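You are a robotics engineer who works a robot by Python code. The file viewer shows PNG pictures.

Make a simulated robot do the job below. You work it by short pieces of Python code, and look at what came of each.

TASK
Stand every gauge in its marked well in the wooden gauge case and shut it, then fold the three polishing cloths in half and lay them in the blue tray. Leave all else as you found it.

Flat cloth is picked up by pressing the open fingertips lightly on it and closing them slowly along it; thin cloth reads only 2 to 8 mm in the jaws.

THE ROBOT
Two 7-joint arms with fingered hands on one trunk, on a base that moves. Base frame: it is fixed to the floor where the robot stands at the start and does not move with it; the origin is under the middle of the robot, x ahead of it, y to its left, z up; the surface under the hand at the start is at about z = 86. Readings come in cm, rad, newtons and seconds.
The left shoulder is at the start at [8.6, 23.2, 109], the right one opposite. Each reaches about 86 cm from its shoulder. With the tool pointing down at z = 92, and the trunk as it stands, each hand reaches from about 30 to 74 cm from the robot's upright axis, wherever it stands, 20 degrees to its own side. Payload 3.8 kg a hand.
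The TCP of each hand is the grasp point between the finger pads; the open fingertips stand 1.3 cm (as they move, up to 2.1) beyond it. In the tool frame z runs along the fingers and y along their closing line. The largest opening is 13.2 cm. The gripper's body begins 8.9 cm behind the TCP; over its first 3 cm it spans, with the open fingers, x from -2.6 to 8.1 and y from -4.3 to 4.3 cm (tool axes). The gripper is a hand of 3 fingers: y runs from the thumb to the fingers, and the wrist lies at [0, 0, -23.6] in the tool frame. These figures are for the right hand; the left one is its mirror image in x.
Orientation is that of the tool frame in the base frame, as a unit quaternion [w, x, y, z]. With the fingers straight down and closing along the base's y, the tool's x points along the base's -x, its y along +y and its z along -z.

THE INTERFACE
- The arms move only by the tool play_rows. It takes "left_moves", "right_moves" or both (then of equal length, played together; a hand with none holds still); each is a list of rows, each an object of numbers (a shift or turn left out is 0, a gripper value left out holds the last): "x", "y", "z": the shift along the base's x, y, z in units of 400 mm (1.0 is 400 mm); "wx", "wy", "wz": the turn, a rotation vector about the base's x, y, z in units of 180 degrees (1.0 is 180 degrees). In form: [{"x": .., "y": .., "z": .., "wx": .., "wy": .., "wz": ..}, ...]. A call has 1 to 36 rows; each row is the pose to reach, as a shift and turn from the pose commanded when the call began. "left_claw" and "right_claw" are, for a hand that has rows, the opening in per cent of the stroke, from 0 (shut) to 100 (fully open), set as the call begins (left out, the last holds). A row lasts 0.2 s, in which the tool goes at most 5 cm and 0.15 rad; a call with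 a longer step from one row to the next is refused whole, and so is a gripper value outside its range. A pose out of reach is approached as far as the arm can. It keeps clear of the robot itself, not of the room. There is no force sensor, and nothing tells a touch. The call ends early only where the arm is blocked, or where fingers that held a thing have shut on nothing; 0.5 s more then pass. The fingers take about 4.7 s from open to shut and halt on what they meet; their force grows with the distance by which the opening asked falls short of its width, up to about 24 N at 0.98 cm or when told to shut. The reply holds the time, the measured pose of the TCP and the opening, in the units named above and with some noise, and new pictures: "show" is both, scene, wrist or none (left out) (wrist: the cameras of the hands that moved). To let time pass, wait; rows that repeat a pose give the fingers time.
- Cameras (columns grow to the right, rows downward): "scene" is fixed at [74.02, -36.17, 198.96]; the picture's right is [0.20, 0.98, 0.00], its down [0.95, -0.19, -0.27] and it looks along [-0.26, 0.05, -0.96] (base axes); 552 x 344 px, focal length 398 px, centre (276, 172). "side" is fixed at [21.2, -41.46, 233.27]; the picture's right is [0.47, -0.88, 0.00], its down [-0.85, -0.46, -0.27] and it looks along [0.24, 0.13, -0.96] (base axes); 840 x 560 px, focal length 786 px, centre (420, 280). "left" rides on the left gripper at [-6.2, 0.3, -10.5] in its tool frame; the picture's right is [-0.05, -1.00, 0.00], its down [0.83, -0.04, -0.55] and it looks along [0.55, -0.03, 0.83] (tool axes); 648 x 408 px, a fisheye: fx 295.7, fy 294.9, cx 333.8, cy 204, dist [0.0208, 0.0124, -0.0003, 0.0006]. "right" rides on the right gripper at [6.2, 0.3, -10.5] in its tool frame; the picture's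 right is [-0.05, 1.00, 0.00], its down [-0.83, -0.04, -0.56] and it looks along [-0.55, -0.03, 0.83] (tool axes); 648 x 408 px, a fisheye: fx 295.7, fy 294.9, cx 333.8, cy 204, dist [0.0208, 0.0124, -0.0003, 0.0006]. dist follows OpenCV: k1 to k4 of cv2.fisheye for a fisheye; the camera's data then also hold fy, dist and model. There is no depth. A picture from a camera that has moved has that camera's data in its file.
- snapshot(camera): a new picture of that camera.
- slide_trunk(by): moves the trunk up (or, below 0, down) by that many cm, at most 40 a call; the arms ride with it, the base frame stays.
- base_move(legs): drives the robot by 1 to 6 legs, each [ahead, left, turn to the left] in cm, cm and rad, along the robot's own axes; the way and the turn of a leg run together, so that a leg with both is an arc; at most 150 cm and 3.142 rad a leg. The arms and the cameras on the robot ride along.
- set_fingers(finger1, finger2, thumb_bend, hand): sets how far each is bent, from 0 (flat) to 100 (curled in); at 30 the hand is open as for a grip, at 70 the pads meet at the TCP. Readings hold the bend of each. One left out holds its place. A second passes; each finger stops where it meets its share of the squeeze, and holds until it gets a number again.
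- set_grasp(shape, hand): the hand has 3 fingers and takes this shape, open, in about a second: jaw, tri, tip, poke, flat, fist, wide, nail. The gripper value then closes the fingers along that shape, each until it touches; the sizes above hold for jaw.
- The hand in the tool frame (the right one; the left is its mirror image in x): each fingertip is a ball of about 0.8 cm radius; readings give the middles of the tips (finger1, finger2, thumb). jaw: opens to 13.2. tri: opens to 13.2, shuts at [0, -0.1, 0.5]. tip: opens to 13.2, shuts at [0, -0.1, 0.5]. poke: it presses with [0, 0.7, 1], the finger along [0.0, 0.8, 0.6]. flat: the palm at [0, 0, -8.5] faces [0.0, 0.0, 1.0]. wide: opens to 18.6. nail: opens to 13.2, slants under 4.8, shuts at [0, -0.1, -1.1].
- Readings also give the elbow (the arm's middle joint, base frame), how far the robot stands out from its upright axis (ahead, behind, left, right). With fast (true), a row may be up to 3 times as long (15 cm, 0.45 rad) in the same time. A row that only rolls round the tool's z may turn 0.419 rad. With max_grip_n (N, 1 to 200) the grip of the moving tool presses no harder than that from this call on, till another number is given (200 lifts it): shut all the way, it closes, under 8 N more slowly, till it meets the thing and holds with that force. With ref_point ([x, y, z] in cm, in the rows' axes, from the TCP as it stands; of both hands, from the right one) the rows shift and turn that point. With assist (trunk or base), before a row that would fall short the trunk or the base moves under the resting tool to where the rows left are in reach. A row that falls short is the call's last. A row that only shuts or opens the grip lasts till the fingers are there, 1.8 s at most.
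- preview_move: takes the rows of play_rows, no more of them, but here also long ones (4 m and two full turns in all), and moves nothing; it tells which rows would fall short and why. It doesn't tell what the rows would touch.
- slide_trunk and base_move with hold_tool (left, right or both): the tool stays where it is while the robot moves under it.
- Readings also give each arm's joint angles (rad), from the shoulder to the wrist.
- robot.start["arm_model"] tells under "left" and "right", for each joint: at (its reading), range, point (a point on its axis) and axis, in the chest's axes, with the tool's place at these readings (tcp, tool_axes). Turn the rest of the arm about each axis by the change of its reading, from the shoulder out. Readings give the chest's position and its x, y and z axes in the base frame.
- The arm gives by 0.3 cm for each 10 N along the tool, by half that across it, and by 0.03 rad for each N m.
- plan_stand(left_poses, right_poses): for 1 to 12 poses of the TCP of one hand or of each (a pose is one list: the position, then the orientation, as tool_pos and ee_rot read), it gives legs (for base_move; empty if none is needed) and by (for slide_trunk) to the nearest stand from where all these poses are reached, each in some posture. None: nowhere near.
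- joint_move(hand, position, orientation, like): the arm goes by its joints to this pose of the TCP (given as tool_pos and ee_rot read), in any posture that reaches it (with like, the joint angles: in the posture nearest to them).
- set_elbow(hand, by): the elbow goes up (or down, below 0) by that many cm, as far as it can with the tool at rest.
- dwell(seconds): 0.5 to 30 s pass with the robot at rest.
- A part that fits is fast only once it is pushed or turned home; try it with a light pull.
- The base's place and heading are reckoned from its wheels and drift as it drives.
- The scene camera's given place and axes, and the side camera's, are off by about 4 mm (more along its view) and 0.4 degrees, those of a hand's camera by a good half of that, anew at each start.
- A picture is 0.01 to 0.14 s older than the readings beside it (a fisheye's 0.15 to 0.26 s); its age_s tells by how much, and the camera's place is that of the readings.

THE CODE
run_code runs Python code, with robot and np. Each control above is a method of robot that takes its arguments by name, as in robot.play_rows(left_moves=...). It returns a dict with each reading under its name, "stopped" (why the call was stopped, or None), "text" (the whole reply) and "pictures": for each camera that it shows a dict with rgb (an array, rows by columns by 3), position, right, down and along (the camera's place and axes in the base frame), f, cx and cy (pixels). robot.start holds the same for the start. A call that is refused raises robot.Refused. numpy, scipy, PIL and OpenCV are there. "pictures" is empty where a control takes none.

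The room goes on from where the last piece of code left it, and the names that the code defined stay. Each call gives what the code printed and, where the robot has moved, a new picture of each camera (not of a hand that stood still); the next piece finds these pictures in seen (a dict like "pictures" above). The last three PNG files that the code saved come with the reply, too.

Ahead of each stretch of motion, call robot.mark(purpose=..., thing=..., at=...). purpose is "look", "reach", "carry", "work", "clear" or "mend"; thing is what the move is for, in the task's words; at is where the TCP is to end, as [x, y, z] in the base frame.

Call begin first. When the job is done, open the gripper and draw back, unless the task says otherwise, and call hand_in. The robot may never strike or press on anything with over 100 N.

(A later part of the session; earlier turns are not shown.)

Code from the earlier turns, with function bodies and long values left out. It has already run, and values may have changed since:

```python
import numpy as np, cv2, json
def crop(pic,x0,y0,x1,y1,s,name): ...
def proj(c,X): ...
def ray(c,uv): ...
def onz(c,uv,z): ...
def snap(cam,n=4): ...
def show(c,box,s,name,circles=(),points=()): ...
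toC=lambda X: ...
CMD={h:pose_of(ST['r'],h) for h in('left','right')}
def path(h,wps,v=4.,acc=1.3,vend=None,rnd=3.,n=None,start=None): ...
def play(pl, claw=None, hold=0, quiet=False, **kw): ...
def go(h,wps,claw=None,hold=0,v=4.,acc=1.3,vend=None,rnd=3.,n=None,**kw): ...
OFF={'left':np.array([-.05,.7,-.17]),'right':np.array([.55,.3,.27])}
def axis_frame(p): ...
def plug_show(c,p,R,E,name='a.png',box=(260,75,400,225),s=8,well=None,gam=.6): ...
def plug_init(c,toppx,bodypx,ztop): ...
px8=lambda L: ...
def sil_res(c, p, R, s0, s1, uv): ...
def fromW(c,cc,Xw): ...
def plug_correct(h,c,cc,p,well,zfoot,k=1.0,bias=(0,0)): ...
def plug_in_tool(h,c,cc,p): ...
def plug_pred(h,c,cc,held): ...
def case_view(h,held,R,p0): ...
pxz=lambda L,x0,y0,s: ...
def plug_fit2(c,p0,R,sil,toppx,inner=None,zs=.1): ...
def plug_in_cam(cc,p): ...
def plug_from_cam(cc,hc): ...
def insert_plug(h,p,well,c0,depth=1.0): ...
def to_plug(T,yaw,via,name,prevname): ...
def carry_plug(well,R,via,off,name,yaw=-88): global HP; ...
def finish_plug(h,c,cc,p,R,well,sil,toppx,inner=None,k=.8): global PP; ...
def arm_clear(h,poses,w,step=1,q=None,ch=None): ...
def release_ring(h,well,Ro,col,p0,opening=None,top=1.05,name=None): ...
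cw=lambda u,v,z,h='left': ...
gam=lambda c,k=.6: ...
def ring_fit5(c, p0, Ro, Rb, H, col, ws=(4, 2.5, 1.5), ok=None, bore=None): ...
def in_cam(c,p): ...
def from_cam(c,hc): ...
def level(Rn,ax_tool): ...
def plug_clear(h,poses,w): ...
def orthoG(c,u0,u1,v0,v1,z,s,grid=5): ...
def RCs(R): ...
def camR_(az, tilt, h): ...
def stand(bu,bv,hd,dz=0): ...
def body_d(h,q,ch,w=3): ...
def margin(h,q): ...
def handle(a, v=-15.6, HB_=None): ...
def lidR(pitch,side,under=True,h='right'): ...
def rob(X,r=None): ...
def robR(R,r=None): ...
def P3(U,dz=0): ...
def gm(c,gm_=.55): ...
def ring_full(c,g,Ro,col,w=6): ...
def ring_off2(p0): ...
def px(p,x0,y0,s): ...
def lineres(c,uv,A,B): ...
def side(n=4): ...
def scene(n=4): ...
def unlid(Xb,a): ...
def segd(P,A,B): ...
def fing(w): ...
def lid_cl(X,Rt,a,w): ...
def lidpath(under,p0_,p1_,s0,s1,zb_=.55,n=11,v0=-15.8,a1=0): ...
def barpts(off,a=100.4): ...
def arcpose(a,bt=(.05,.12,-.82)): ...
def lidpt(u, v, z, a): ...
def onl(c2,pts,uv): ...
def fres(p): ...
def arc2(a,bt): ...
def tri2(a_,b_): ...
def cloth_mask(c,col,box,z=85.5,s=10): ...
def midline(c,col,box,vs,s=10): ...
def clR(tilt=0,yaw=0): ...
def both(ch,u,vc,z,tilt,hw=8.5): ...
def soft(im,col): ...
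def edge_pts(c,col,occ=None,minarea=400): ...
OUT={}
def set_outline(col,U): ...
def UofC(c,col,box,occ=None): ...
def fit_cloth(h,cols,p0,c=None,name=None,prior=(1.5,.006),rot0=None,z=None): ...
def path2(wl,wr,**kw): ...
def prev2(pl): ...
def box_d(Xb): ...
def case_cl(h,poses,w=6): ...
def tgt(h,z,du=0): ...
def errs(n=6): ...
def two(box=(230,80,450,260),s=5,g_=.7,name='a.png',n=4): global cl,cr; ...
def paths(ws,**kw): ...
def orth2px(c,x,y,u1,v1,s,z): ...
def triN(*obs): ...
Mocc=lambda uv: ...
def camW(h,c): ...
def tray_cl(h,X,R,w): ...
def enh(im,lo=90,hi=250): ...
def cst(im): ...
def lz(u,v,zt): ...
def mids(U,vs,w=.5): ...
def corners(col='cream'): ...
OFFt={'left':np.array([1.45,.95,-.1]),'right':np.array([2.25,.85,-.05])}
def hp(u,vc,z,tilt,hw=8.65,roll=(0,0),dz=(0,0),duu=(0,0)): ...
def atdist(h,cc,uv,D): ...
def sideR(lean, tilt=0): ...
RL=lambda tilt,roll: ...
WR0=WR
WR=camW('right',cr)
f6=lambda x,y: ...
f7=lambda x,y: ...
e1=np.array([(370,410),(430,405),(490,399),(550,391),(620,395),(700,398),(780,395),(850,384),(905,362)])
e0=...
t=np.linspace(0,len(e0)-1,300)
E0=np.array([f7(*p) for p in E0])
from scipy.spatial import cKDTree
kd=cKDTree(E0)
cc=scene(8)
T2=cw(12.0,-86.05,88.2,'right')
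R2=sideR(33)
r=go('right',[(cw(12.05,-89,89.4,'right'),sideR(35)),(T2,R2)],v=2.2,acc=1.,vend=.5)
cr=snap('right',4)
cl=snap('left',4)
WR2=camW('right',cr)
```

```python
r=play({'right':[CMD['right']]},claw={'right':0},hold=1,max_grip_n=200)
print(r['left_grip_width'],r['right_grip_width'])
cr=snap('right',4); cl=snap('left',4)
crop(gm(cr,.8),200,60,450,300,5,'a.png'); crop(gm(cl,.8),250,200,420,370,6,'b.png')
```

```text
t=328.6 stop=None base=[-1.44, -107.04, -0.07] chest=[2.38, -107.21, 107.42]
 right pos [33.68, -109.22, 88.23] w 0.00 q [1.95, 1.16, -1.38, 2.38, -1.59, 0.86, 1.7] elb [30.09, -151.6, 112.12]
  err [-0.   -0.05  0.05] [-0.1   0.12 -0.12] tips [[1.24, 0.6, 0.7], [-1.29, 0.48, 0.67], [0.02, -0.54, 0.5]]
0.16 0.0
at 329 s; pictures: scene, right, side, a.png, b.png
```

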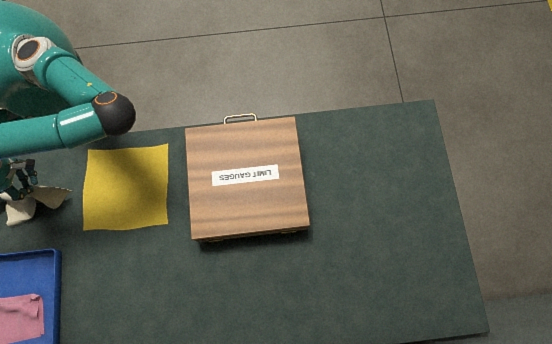

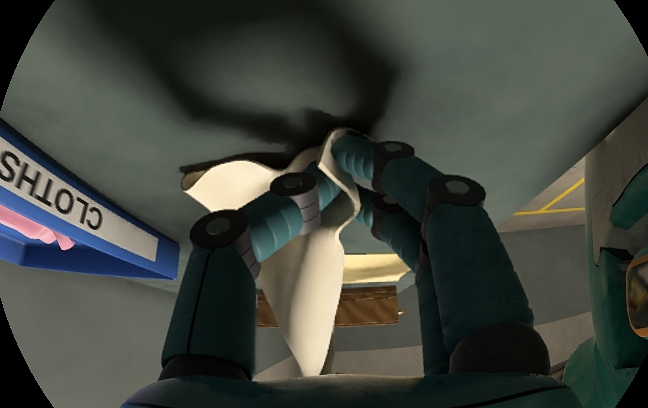

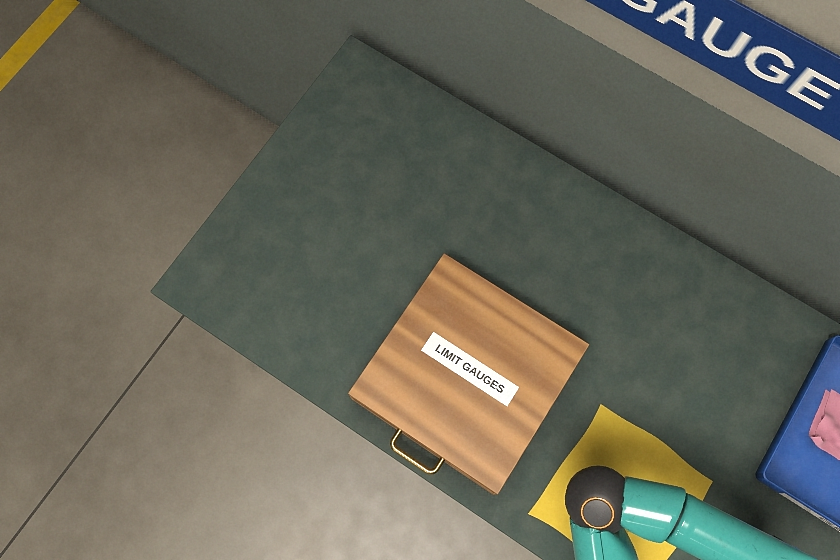

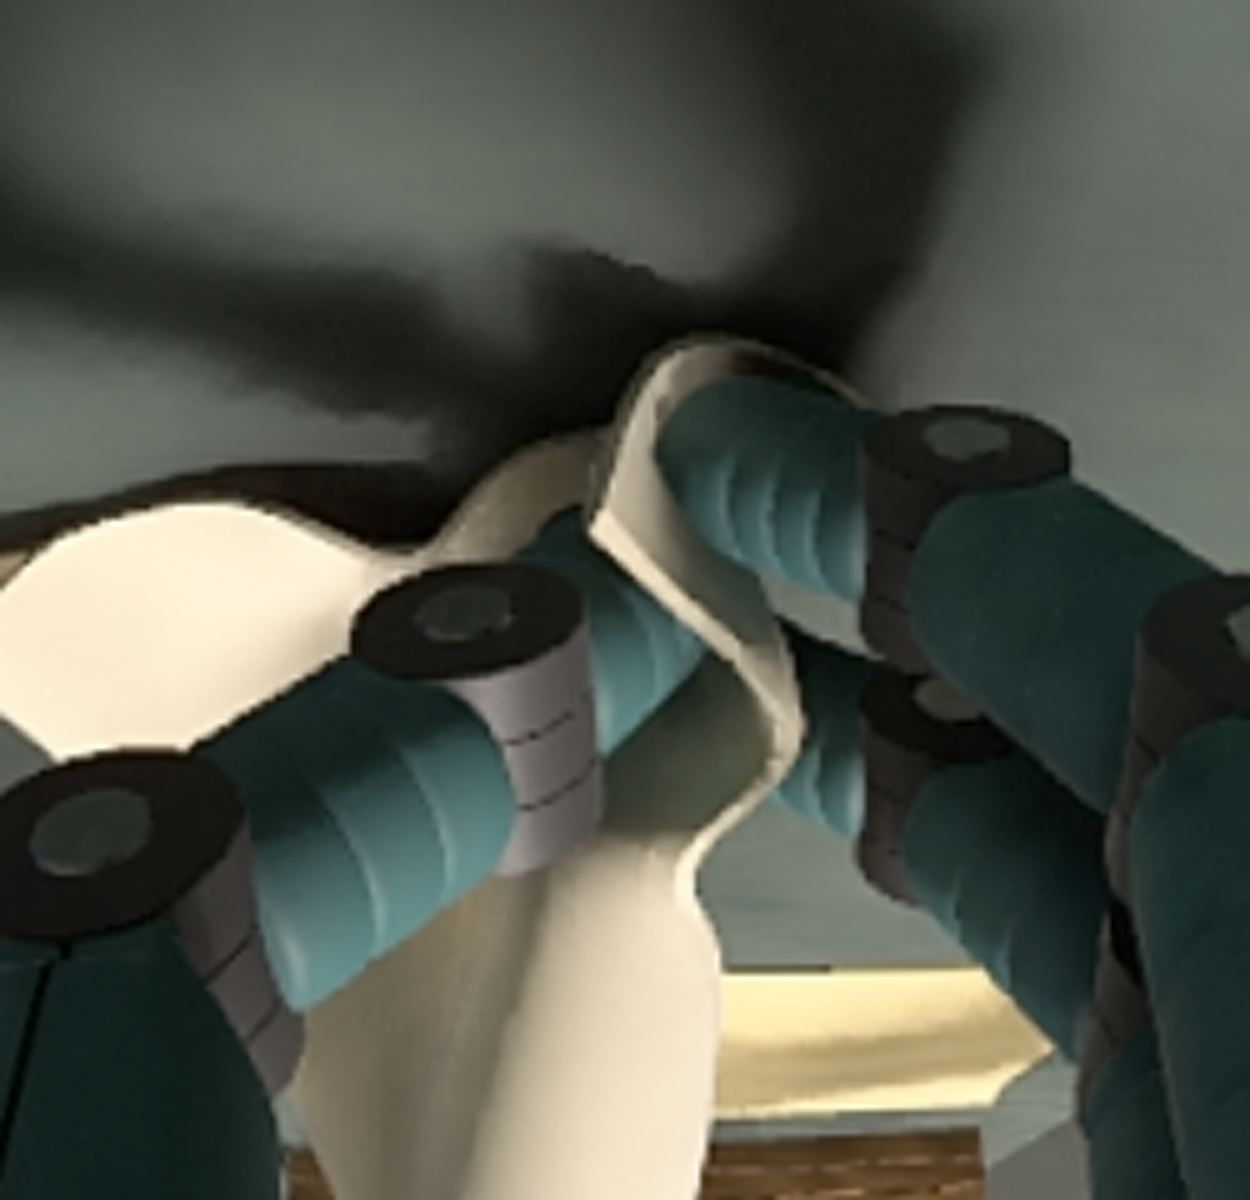

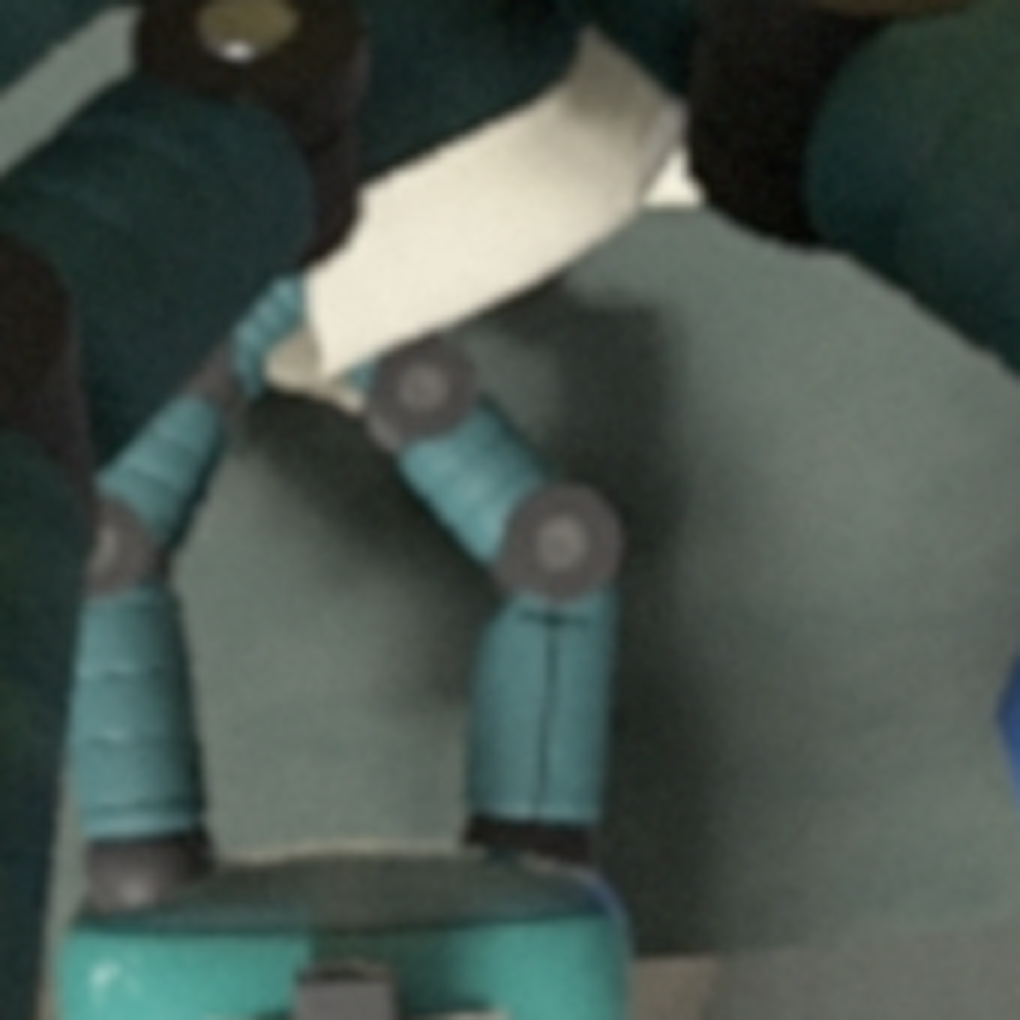

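```python
E=hp(15,-82,102.5,10,hw=8.8)
wl=[(cw(13,-71.3,100,'left'),clR(5)),(cw(13.5,-72,101.2,'left'),clR(7)),E['left']]
wr=[(cw(12.3,-87.6,92.5,'right'),sideR(24,2)),(cw(13.3,-89.4,97.5,'right'),sideR(11,6)),E['right']]
pr=path('right',wr,v=2.0,acc=.6); pl={'left':path('left',wl,v=.6,acc=.2,n=len(pr)),'right':pr}
print([round(float(np.linalg.norm(a[0]+OFF['left']-b[0]-OFF['right'])),1) for a,b in zip(pl['left'],pl['right'])]); print(prev2(pl))
robot.mark(purpose='carry',thing='cream polishing cloth',at=[float(x) for x in E['right'][0]])
r=play(pl,hold=1)
two((170,40,490,380),3,.8,'a.png')
```

```text
[18.7, 18.4, 18.1, 17.9, 17.7, 17.6, 17.5, 17.4, 17.4, 17.5, 17.6, 17.6]
every row is in reach
left 
t=331.6 stop=None base=[-1.44, -107.03, -0.07] chest=[2.43, -107.21, 107.27]
 left pos [39.01, -97.01, 102.7] w 0.16 q [2.29, 1.24, -1.16, 2.19, -1.21, 1.68, 1.5] elb [33.2, -67.1, 120.81]
 right pos [36.25, -114.14, 102.51] w 0.00 q [2.49, 1.0, -1.35, 2.11, -1.18, 1.56, 1.68] elb [30.09, -143.61, 125.09]
  err [-0.02  0.02 -0.05] [-0.32  0.03  0.09] tips [[-1.22, 0.87, 0.25], [1.16, 0.21, 0.57], [-0.01, -0.88, 0.37]]
  err [-0.03  0.03  0.03] [-0.   -0.15  0.12] tips [[1.26, 0.63, 0.59], [-1.29, 0.48, 0.67], [0.04, -0.46, 0.49]]
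at 332 s; pictures: scene, right, left, side
```

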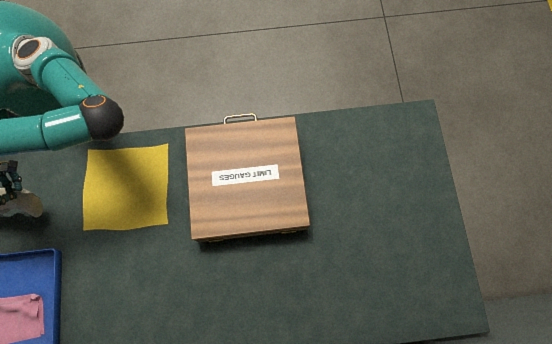

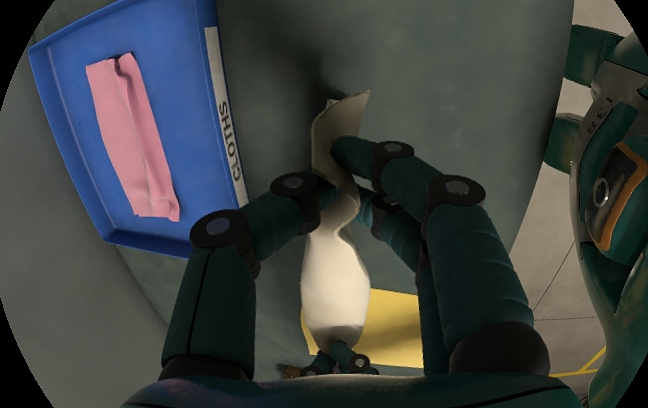

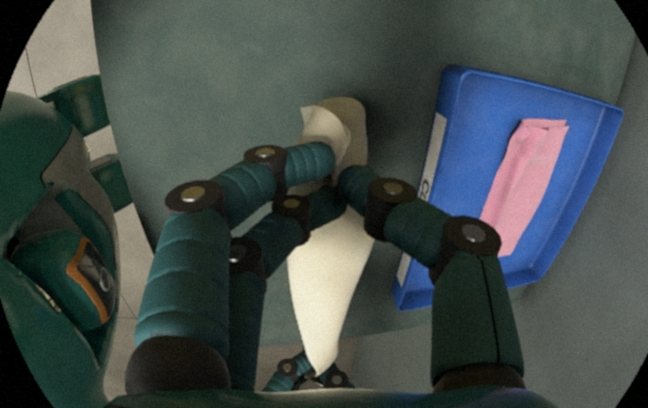

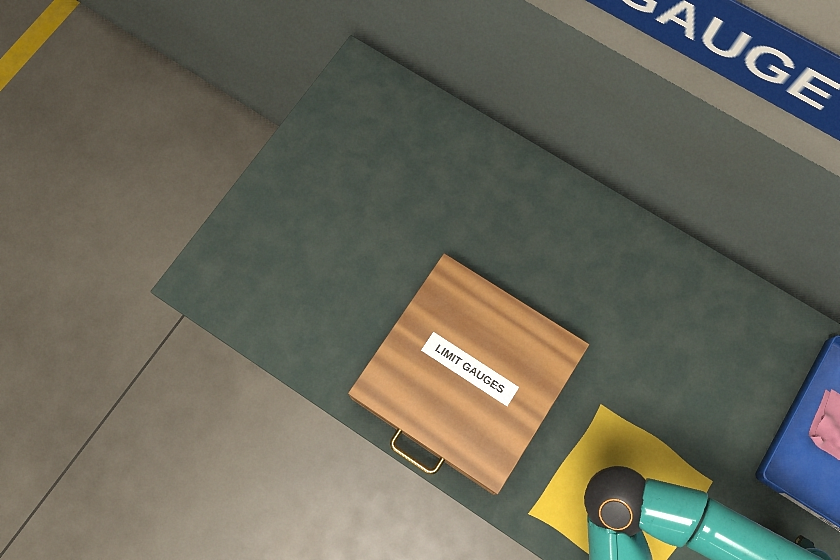

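```python
cr=snap('right',6); cl=snap('left',6)
crop(gm(cr,.65),280,70,400,200,9,'a.png'); crop(gm(cl,.65),275,75,395,205,9,'b.png'); cc=scene(6); crop(gm(cc,.7),0,160,70,235,12,'c.png')
```

```text
at 332 s; pictures: a.png, b.png, c.png
```

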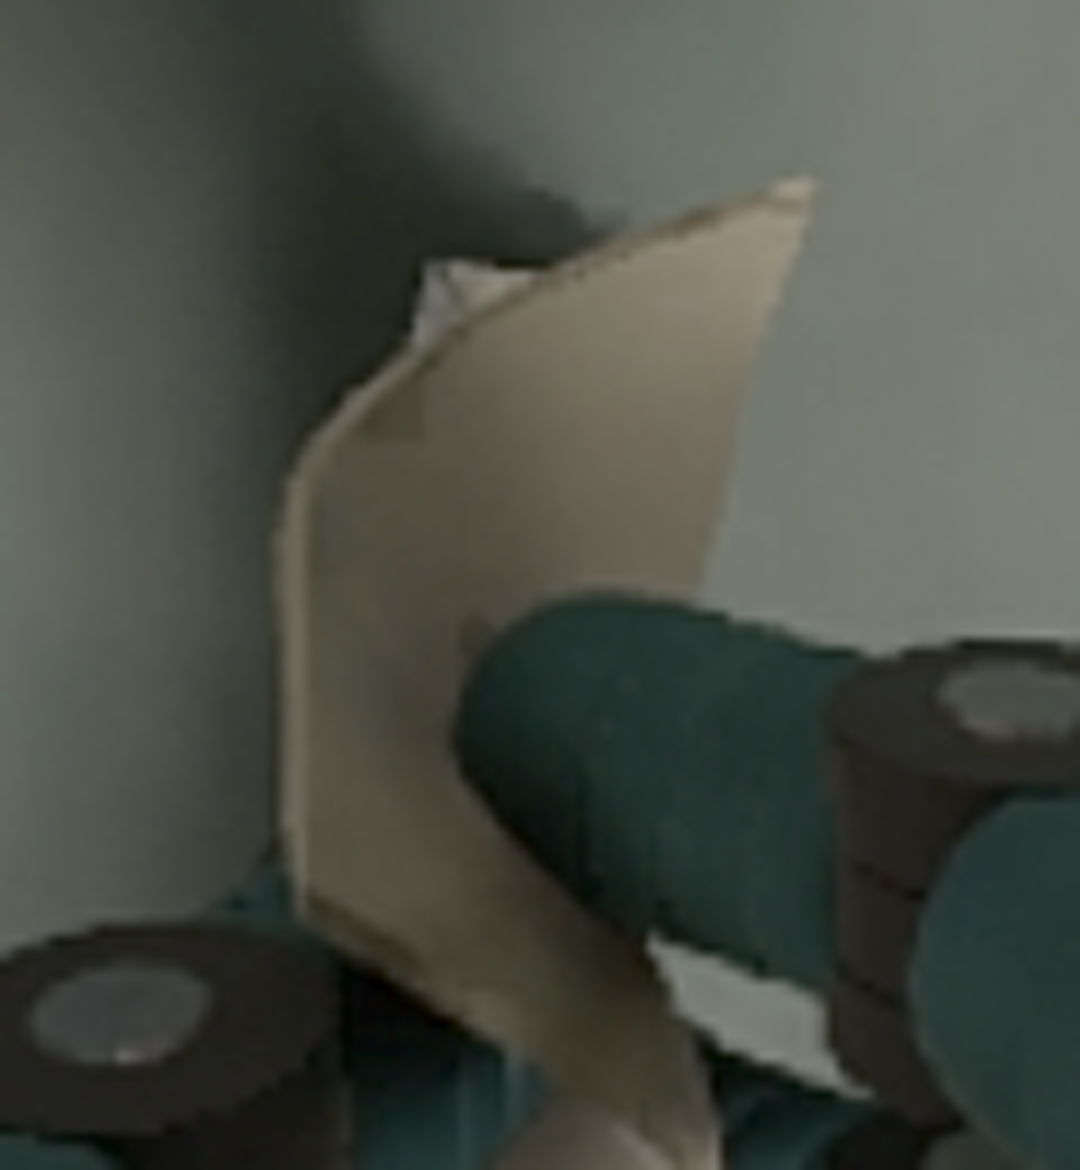

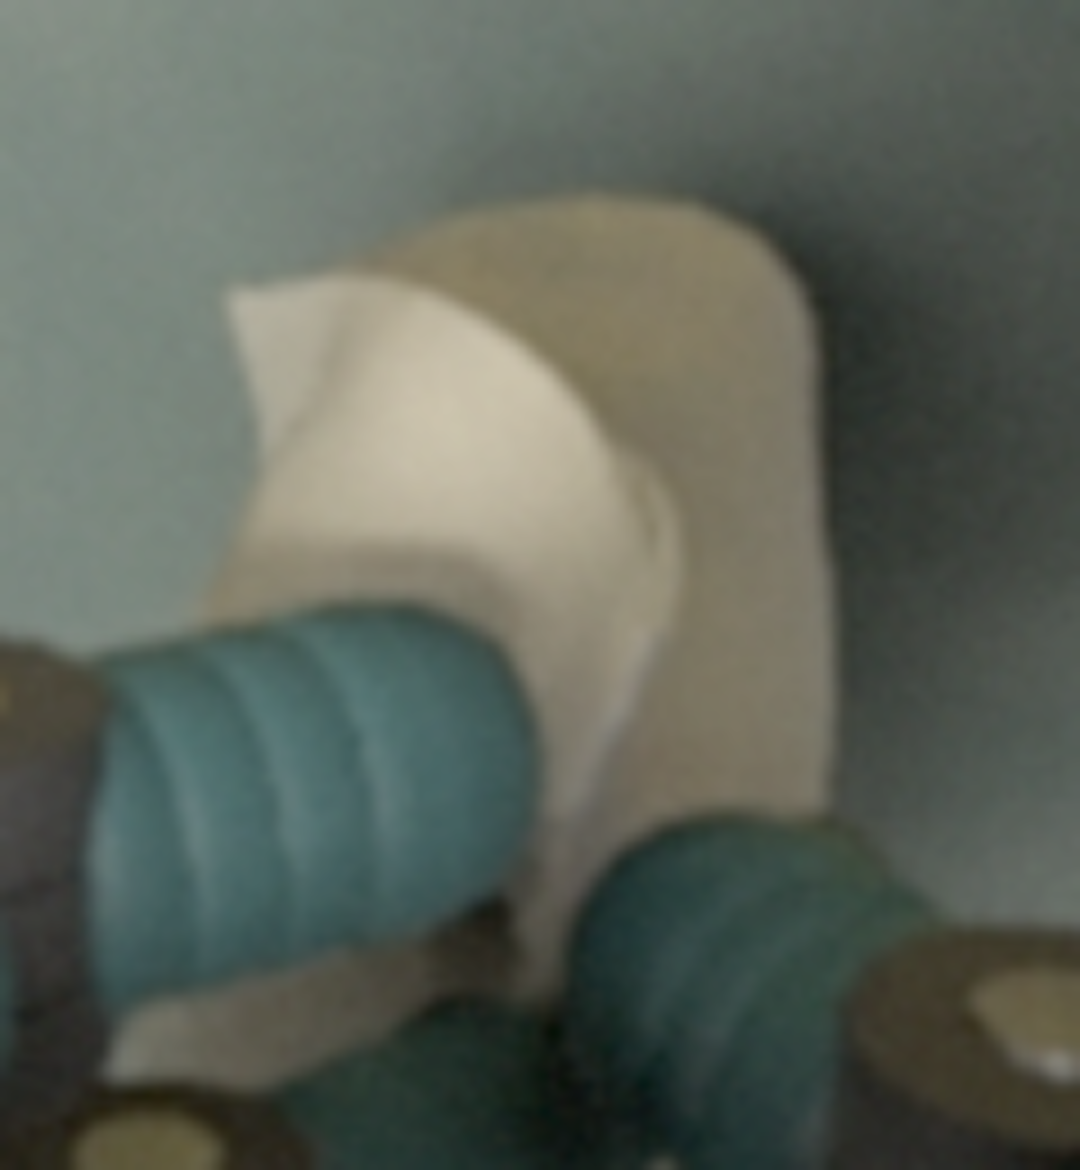

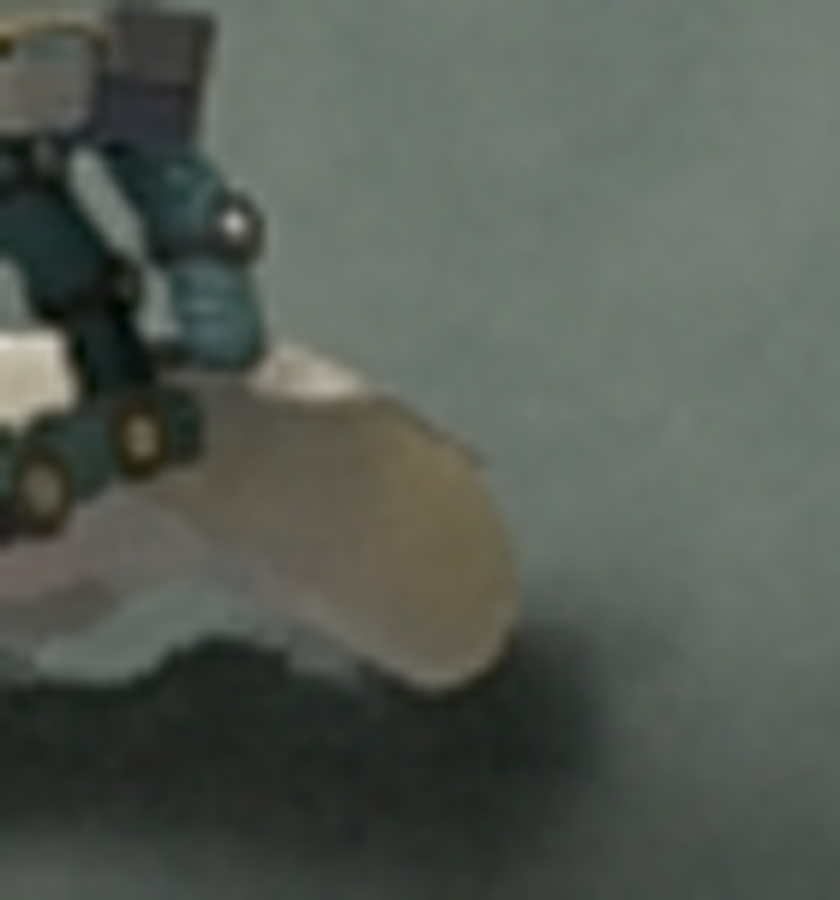

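```python
ws=[hp(28,-84,103.6,20,hw=8.8),hp(46,-86,102.5,32,hw=8.8),hp(55.5,-86,100.3,38,hw=8.8)]
pl=paths(ws,v=3.2,acc=.6,rnd=5)
print(len(pl['left']),prev2(pl))
```

```text
18 every row is in reach
left
at 332 s; pictures: scene, side
```

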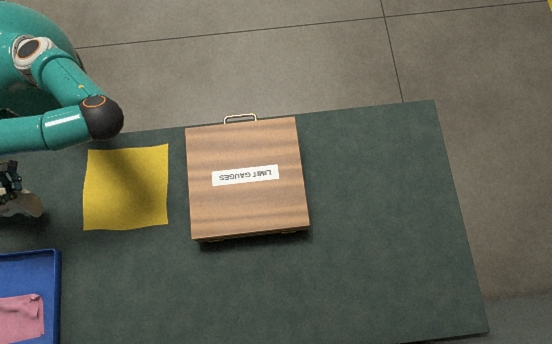

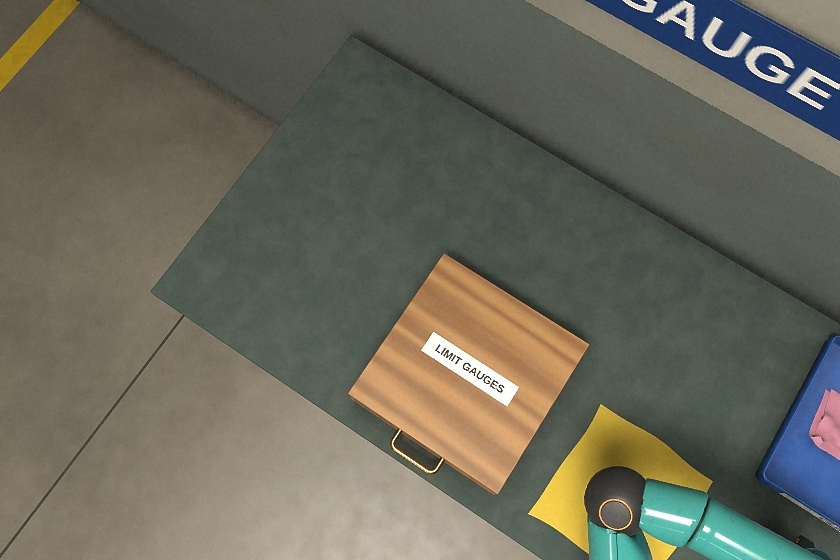

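```python
robot.mark(purpose='carry',thing='cream polishing cloth',at=[float(x) for x in ws[-1]['right'][0]])
r=play(pl,hold=1)
two((210,50,470,300),4,.7,'a.png',6); cc=scene(6); cs=side(6)
crop(gm(cc,.7),0,265,90,344,10,'b.png'); crop(gm(cs,.7),760,320,840,460,7,'c.png')
```

```text
t=336.3 stop=None base=[-1.44, -107.03, -0.07] chest=[2.4, -107.21, 107.35]
 left pos [78.66, -104.37, 100.43] w 0.14 q [2.18, 0.61, -1.35, 0.79, -1.85, 1.18, 0.72] elb [40.39, -85.29, 114.6]
 right pos [76.39, -121.79, 100.37] w 0.00 q [2.23, 0.68, -1.49, 0.91, -1.77, 1.15, 0.81] elb [36.4, -136.1, 116.22]
  err [-0.01 -0.    0.03] [-0.16 -0.09  0.06] tips [[-1.22, 0.87, 0.25], [1.16, 0.21, 0.57], [-0.01, -0.88, 0.37]]
  err [0.01 0.02 0.02] [-0.    0.1   0.12] tips [[1.26, 0.63, 0.59], [-1.29, 0.48, 0.67], [0.04, -0.46, 0.49]]
at 336 s; pictures: scene, right, left, side, a.png, b.png, c.png
```

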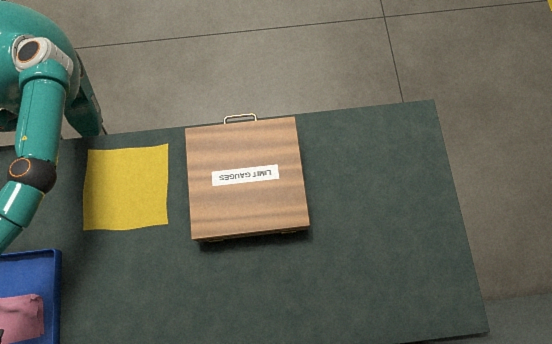

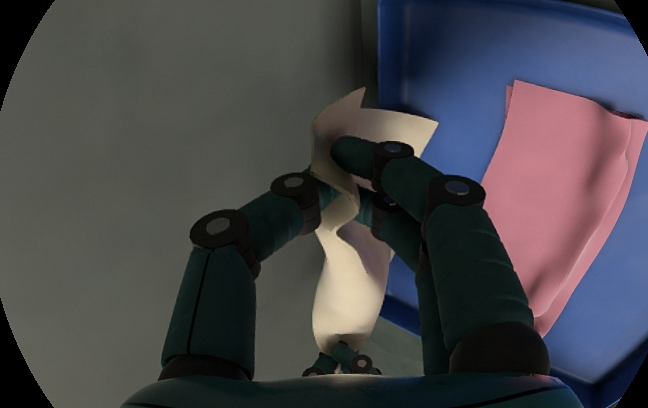

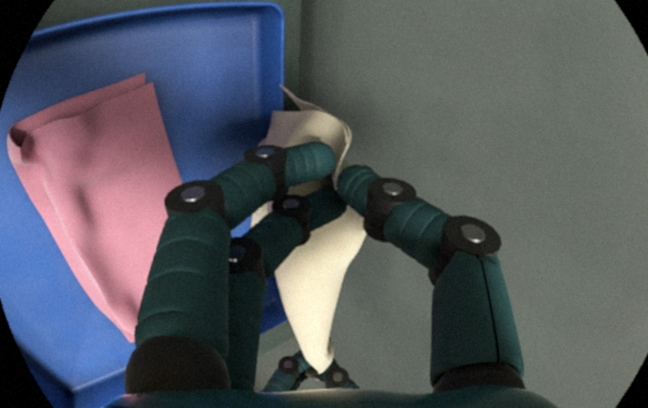

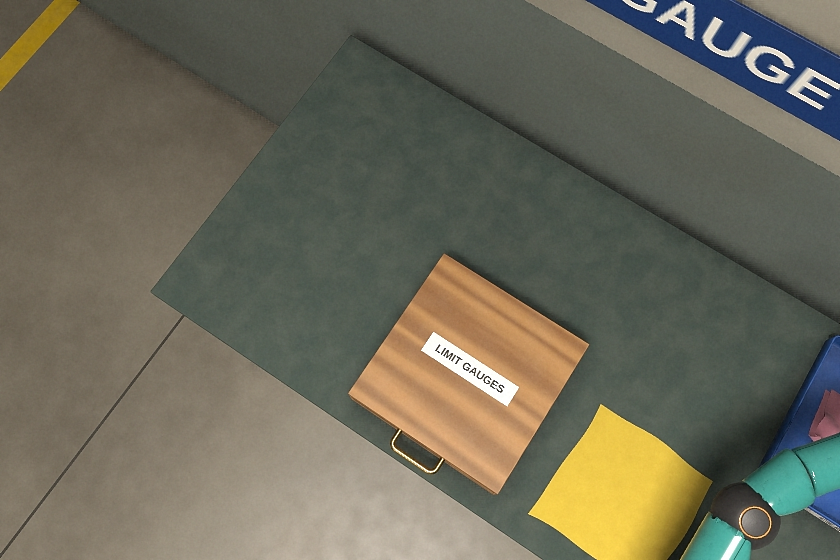

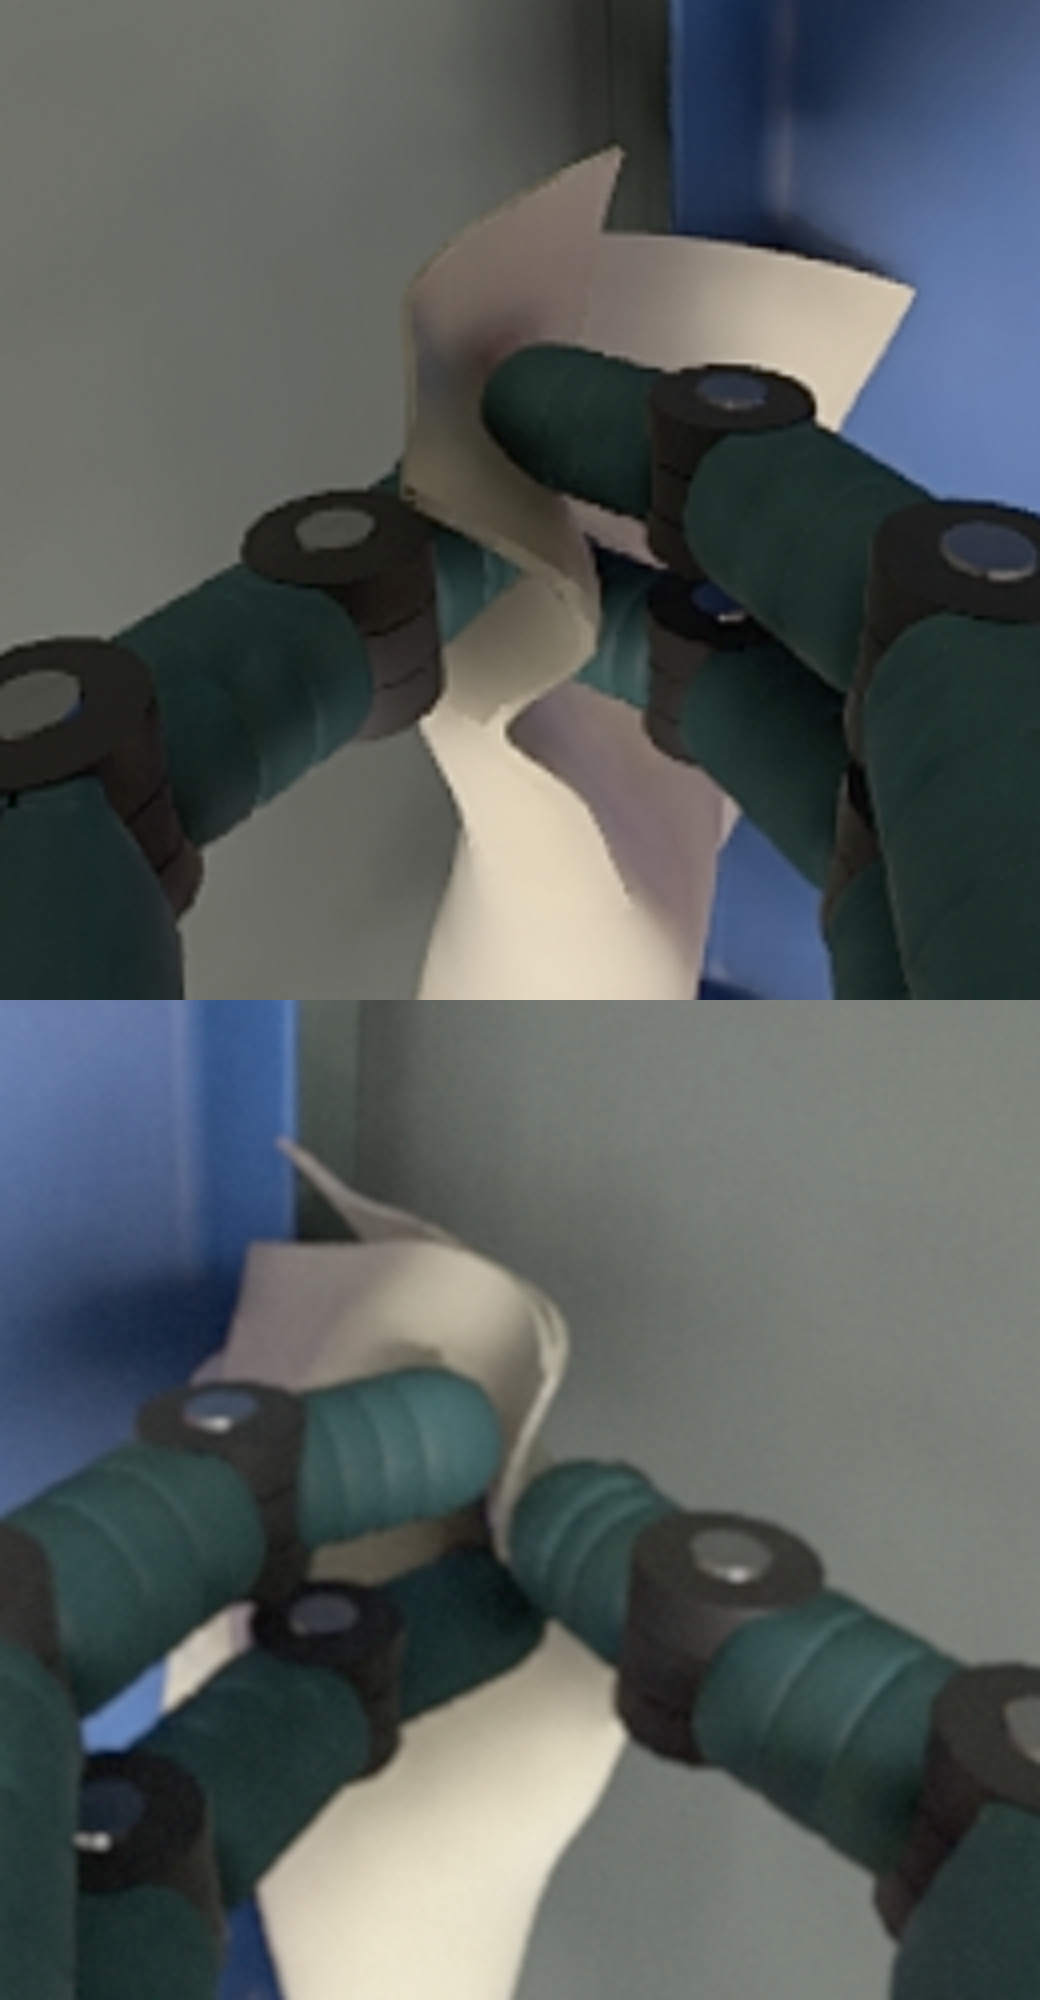

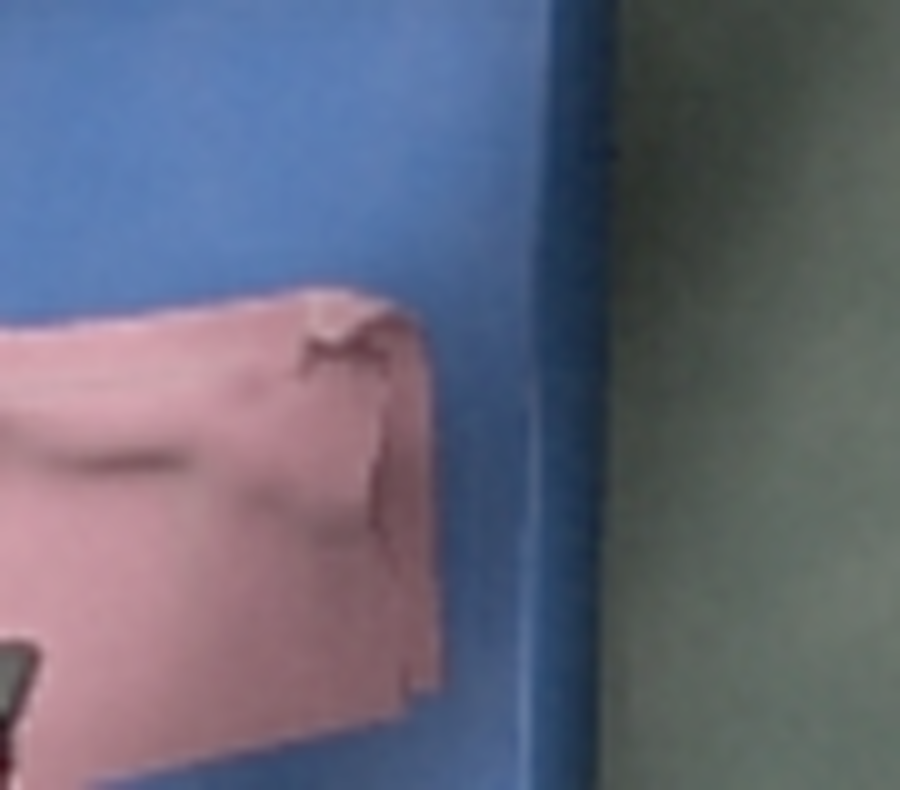

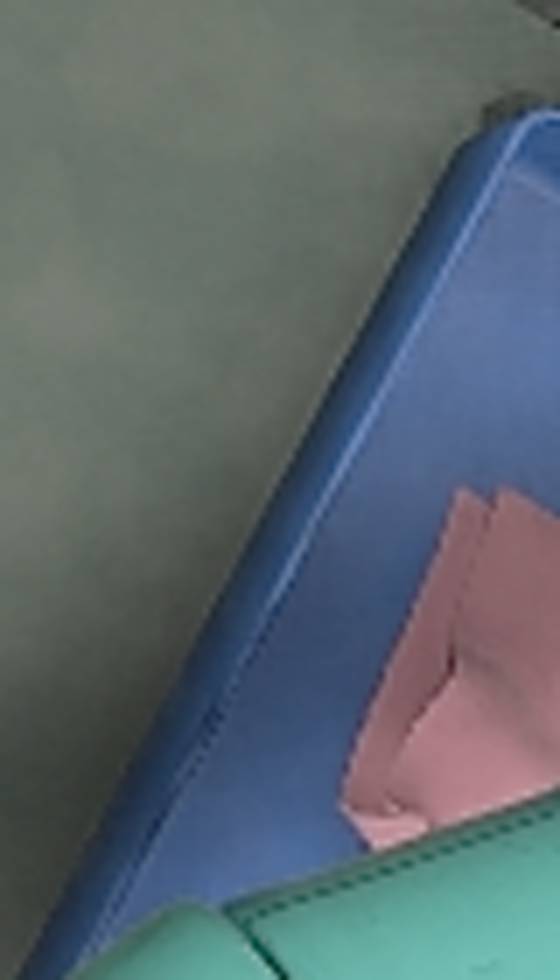

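```python
OFF['left']=OFFt['left'].copy(); OFF['right']=OFFt['right'].copy()
cr=snap('right',10); cl=snap('left',10); WR=camW('right',cr); WL=camW('left',cl)
def rayd(c,uv,d): v=ray(c,uv); return c['position']+np.outer(np.atleast_1d(d),v/np.linalg.norm(v))
pts=[]
for uv in [(365,87),(438,123)]:
    X=rayd(WR,uv,np.arange(15,26,1.)); pts.append(proj(WL,X)); print(uv); print(np.c_[np.arange(15,26),toC(X),pts[-1]].round(1))
show(gm(WL,.7),(190,170,390,400),5,'a.png',points=pts)
crop(cst(gm(cr,.7)['rgb']),290,70,460,230,7,'b.png'); crop(gm(cr,.7),290,190,440,380,6,'c.png')
```

```text
(365, 87)
[[ 15.   56.8 -98.   96.  302.7 346.5]
 [ 16.   57.3 -97.7  95.2 302.2 337.3]
 [ 17.   57.8 -97.5  94.4 301.8 328.2]
 [ 18.   58.4 -97.3  93.6 301.4 319.4]
 [ 19.   58.9 -97.1  92.7 301.  310.8]
 [ 20.   59.4 -96.9  91.9 300.7 302.4]
 [ 21.   59.9 -96.7  91.1 300.4 294.2]
 [ 22.   60.5 -96.5  90.3 300.1 286.3]
 [ 23.   61.  -96.3  89.4 299.8 278.6]
 [ 24.   61.5 -96.1  88.6 299.6 271.1]
 [ 25.   62.  -95.9  87.8 299.4 263.8]]
(438, 123)
[[ 15.   53.3 -96.4  94.9 264.8 347.5]
 [ 16.   53.6 -96.1  94.  262.3 337.7]
 [ 17.   53.9 -95.8  93.  259.9 328. ]
 [ 18.   54.2 -95.5  92.1 257.6 318.4]
 [ 19.   54.5 -95.2  91.2 255.4 309.1]
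 [ 20.   54.8 -94.9  90.3 253.4 299.9]
 [ 21.   55.1 -94.6  89.4 251.4 291. ]
 [ 22.   55.3 -94.3  88.5 249.5 282.2]
 [ 23.   55.6 -93.9  87.6 247.8 273.7]
 [ 24.   55.9 -93.6  86.7 246.1 265.4]
 [ 25.   56.2 -93.3  85.8 244.5 257.3]]
at 336 s; pictures: a.png, b.png, c.png
```

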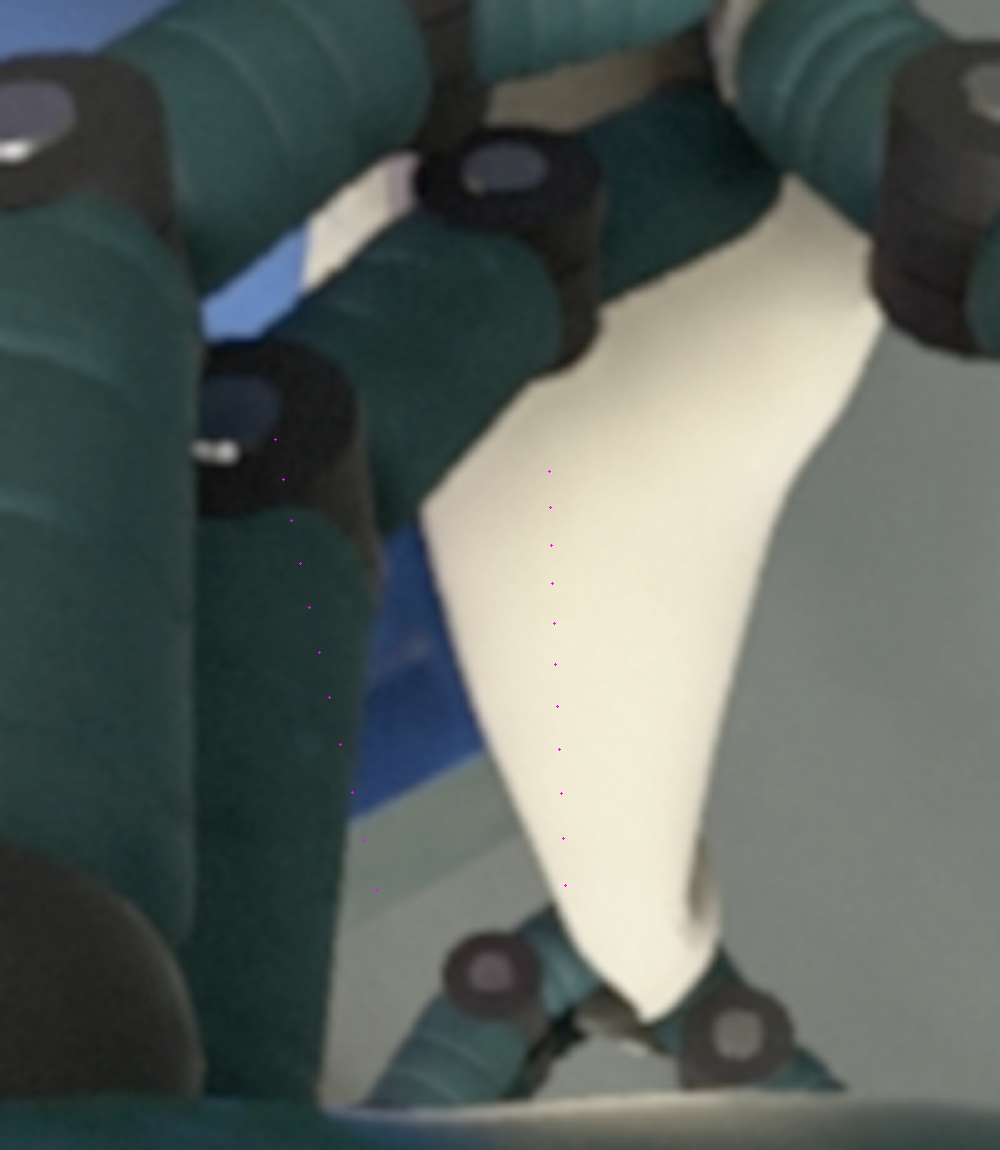

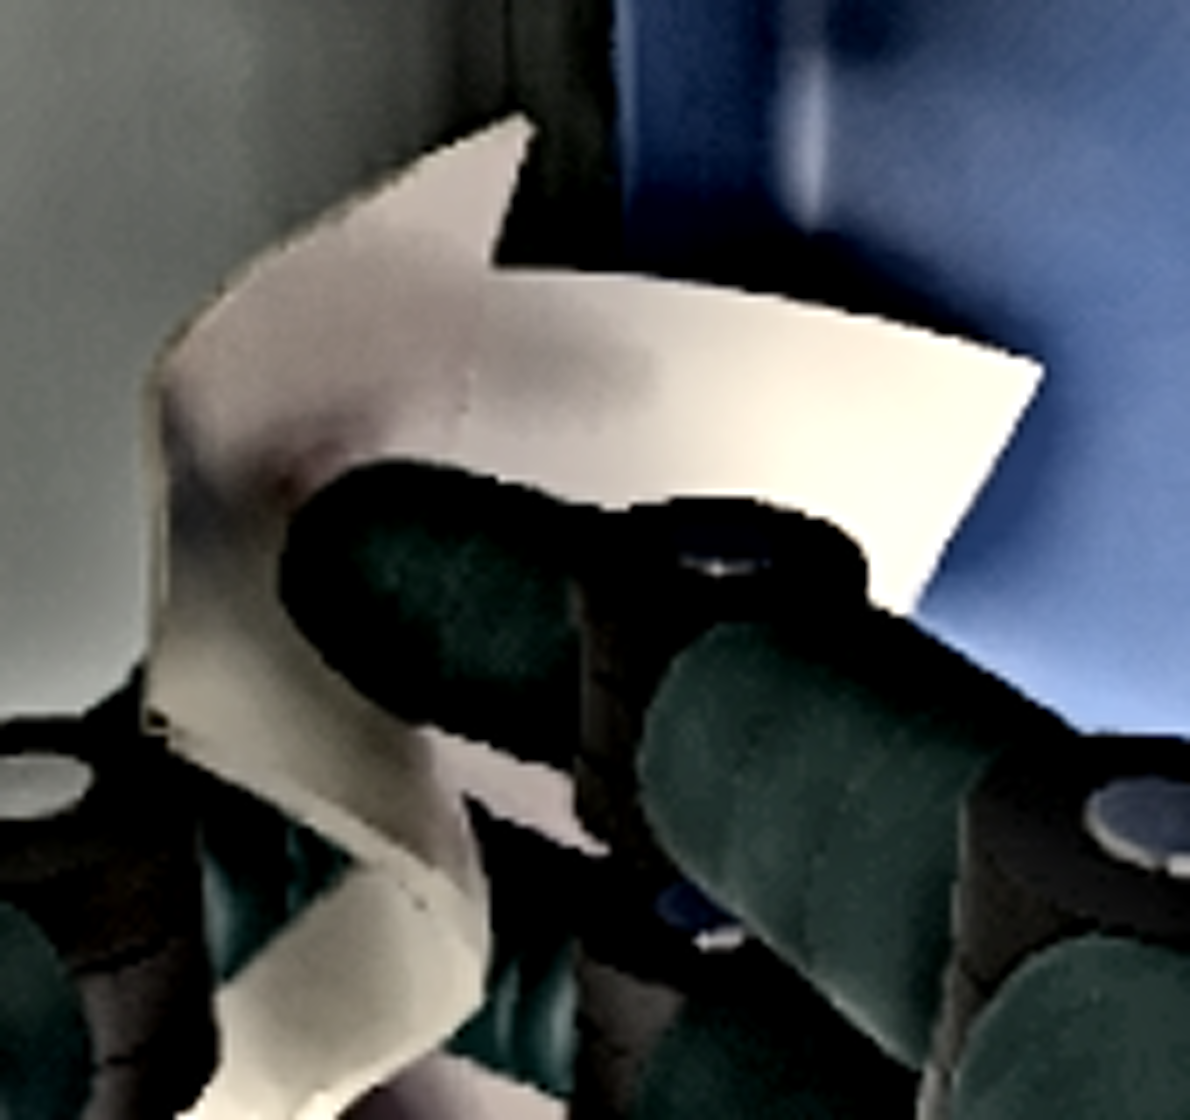

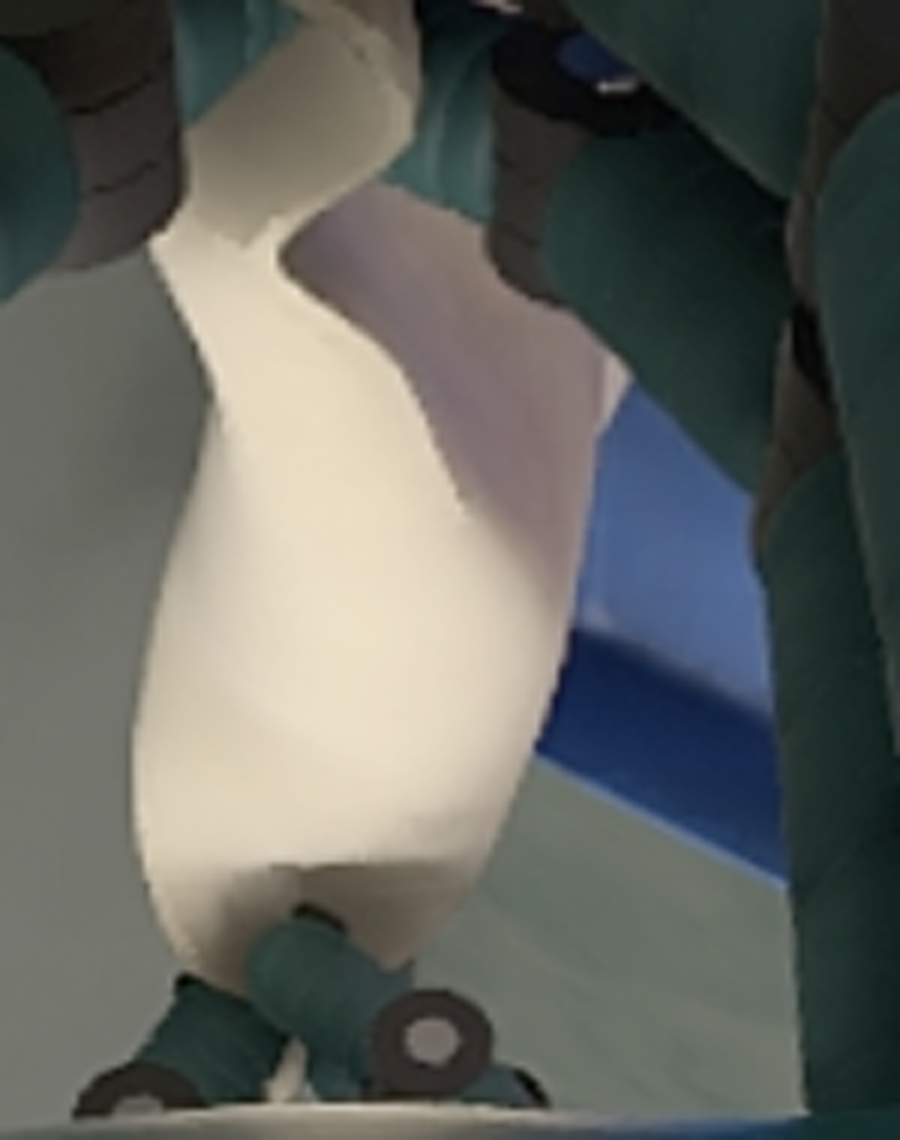

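```python
ws=[hp(50,-86.2,102.6,28,hw=8.8),hp(40,-86.5,102.6,6,hw=8.8),hp(34.5,-86.5,100.5,-10,hw=8.8)]
pl=paths(ws,v=3.0,acc=.6,rnd=4)
print(len(pl['left']),prev2(pl))
ws2=ws+[hp(36,-86.5,93,-15,hw=8.6),hp(42,-86.5,89.3,-25,hw=8.6)]
print(prev2(paths(ws2,v=3.0,acc=.6,rnd=3)))
print(OUT['cream'][0].min(0),OUT['cream'][0].max(0))
```

```text
13 every row is in reach
left 
left hand would fall short: row 15, 16, 17, 18 (row 15: the arm is stretched; short by 2.3 cm and 0.052 rad; no clear posture reaches the last pose from here; it does with the base 20.0 cm ahead and 0.0 to the left; it does with the tool turned by [-0.052, -0.524, 0.0] rad about the base axes; with assist the robot looks for a place from which the rows are in reach)
right hand would fall short: row 15, 16, 17, 18 (row 15: the arm is stretched; short by 1.1 cm and 0.035 rad; no clear posture reac
[  0.11 -94.91] [ 25.32 -69.98]
at 336 s; pictures: scene, side
```

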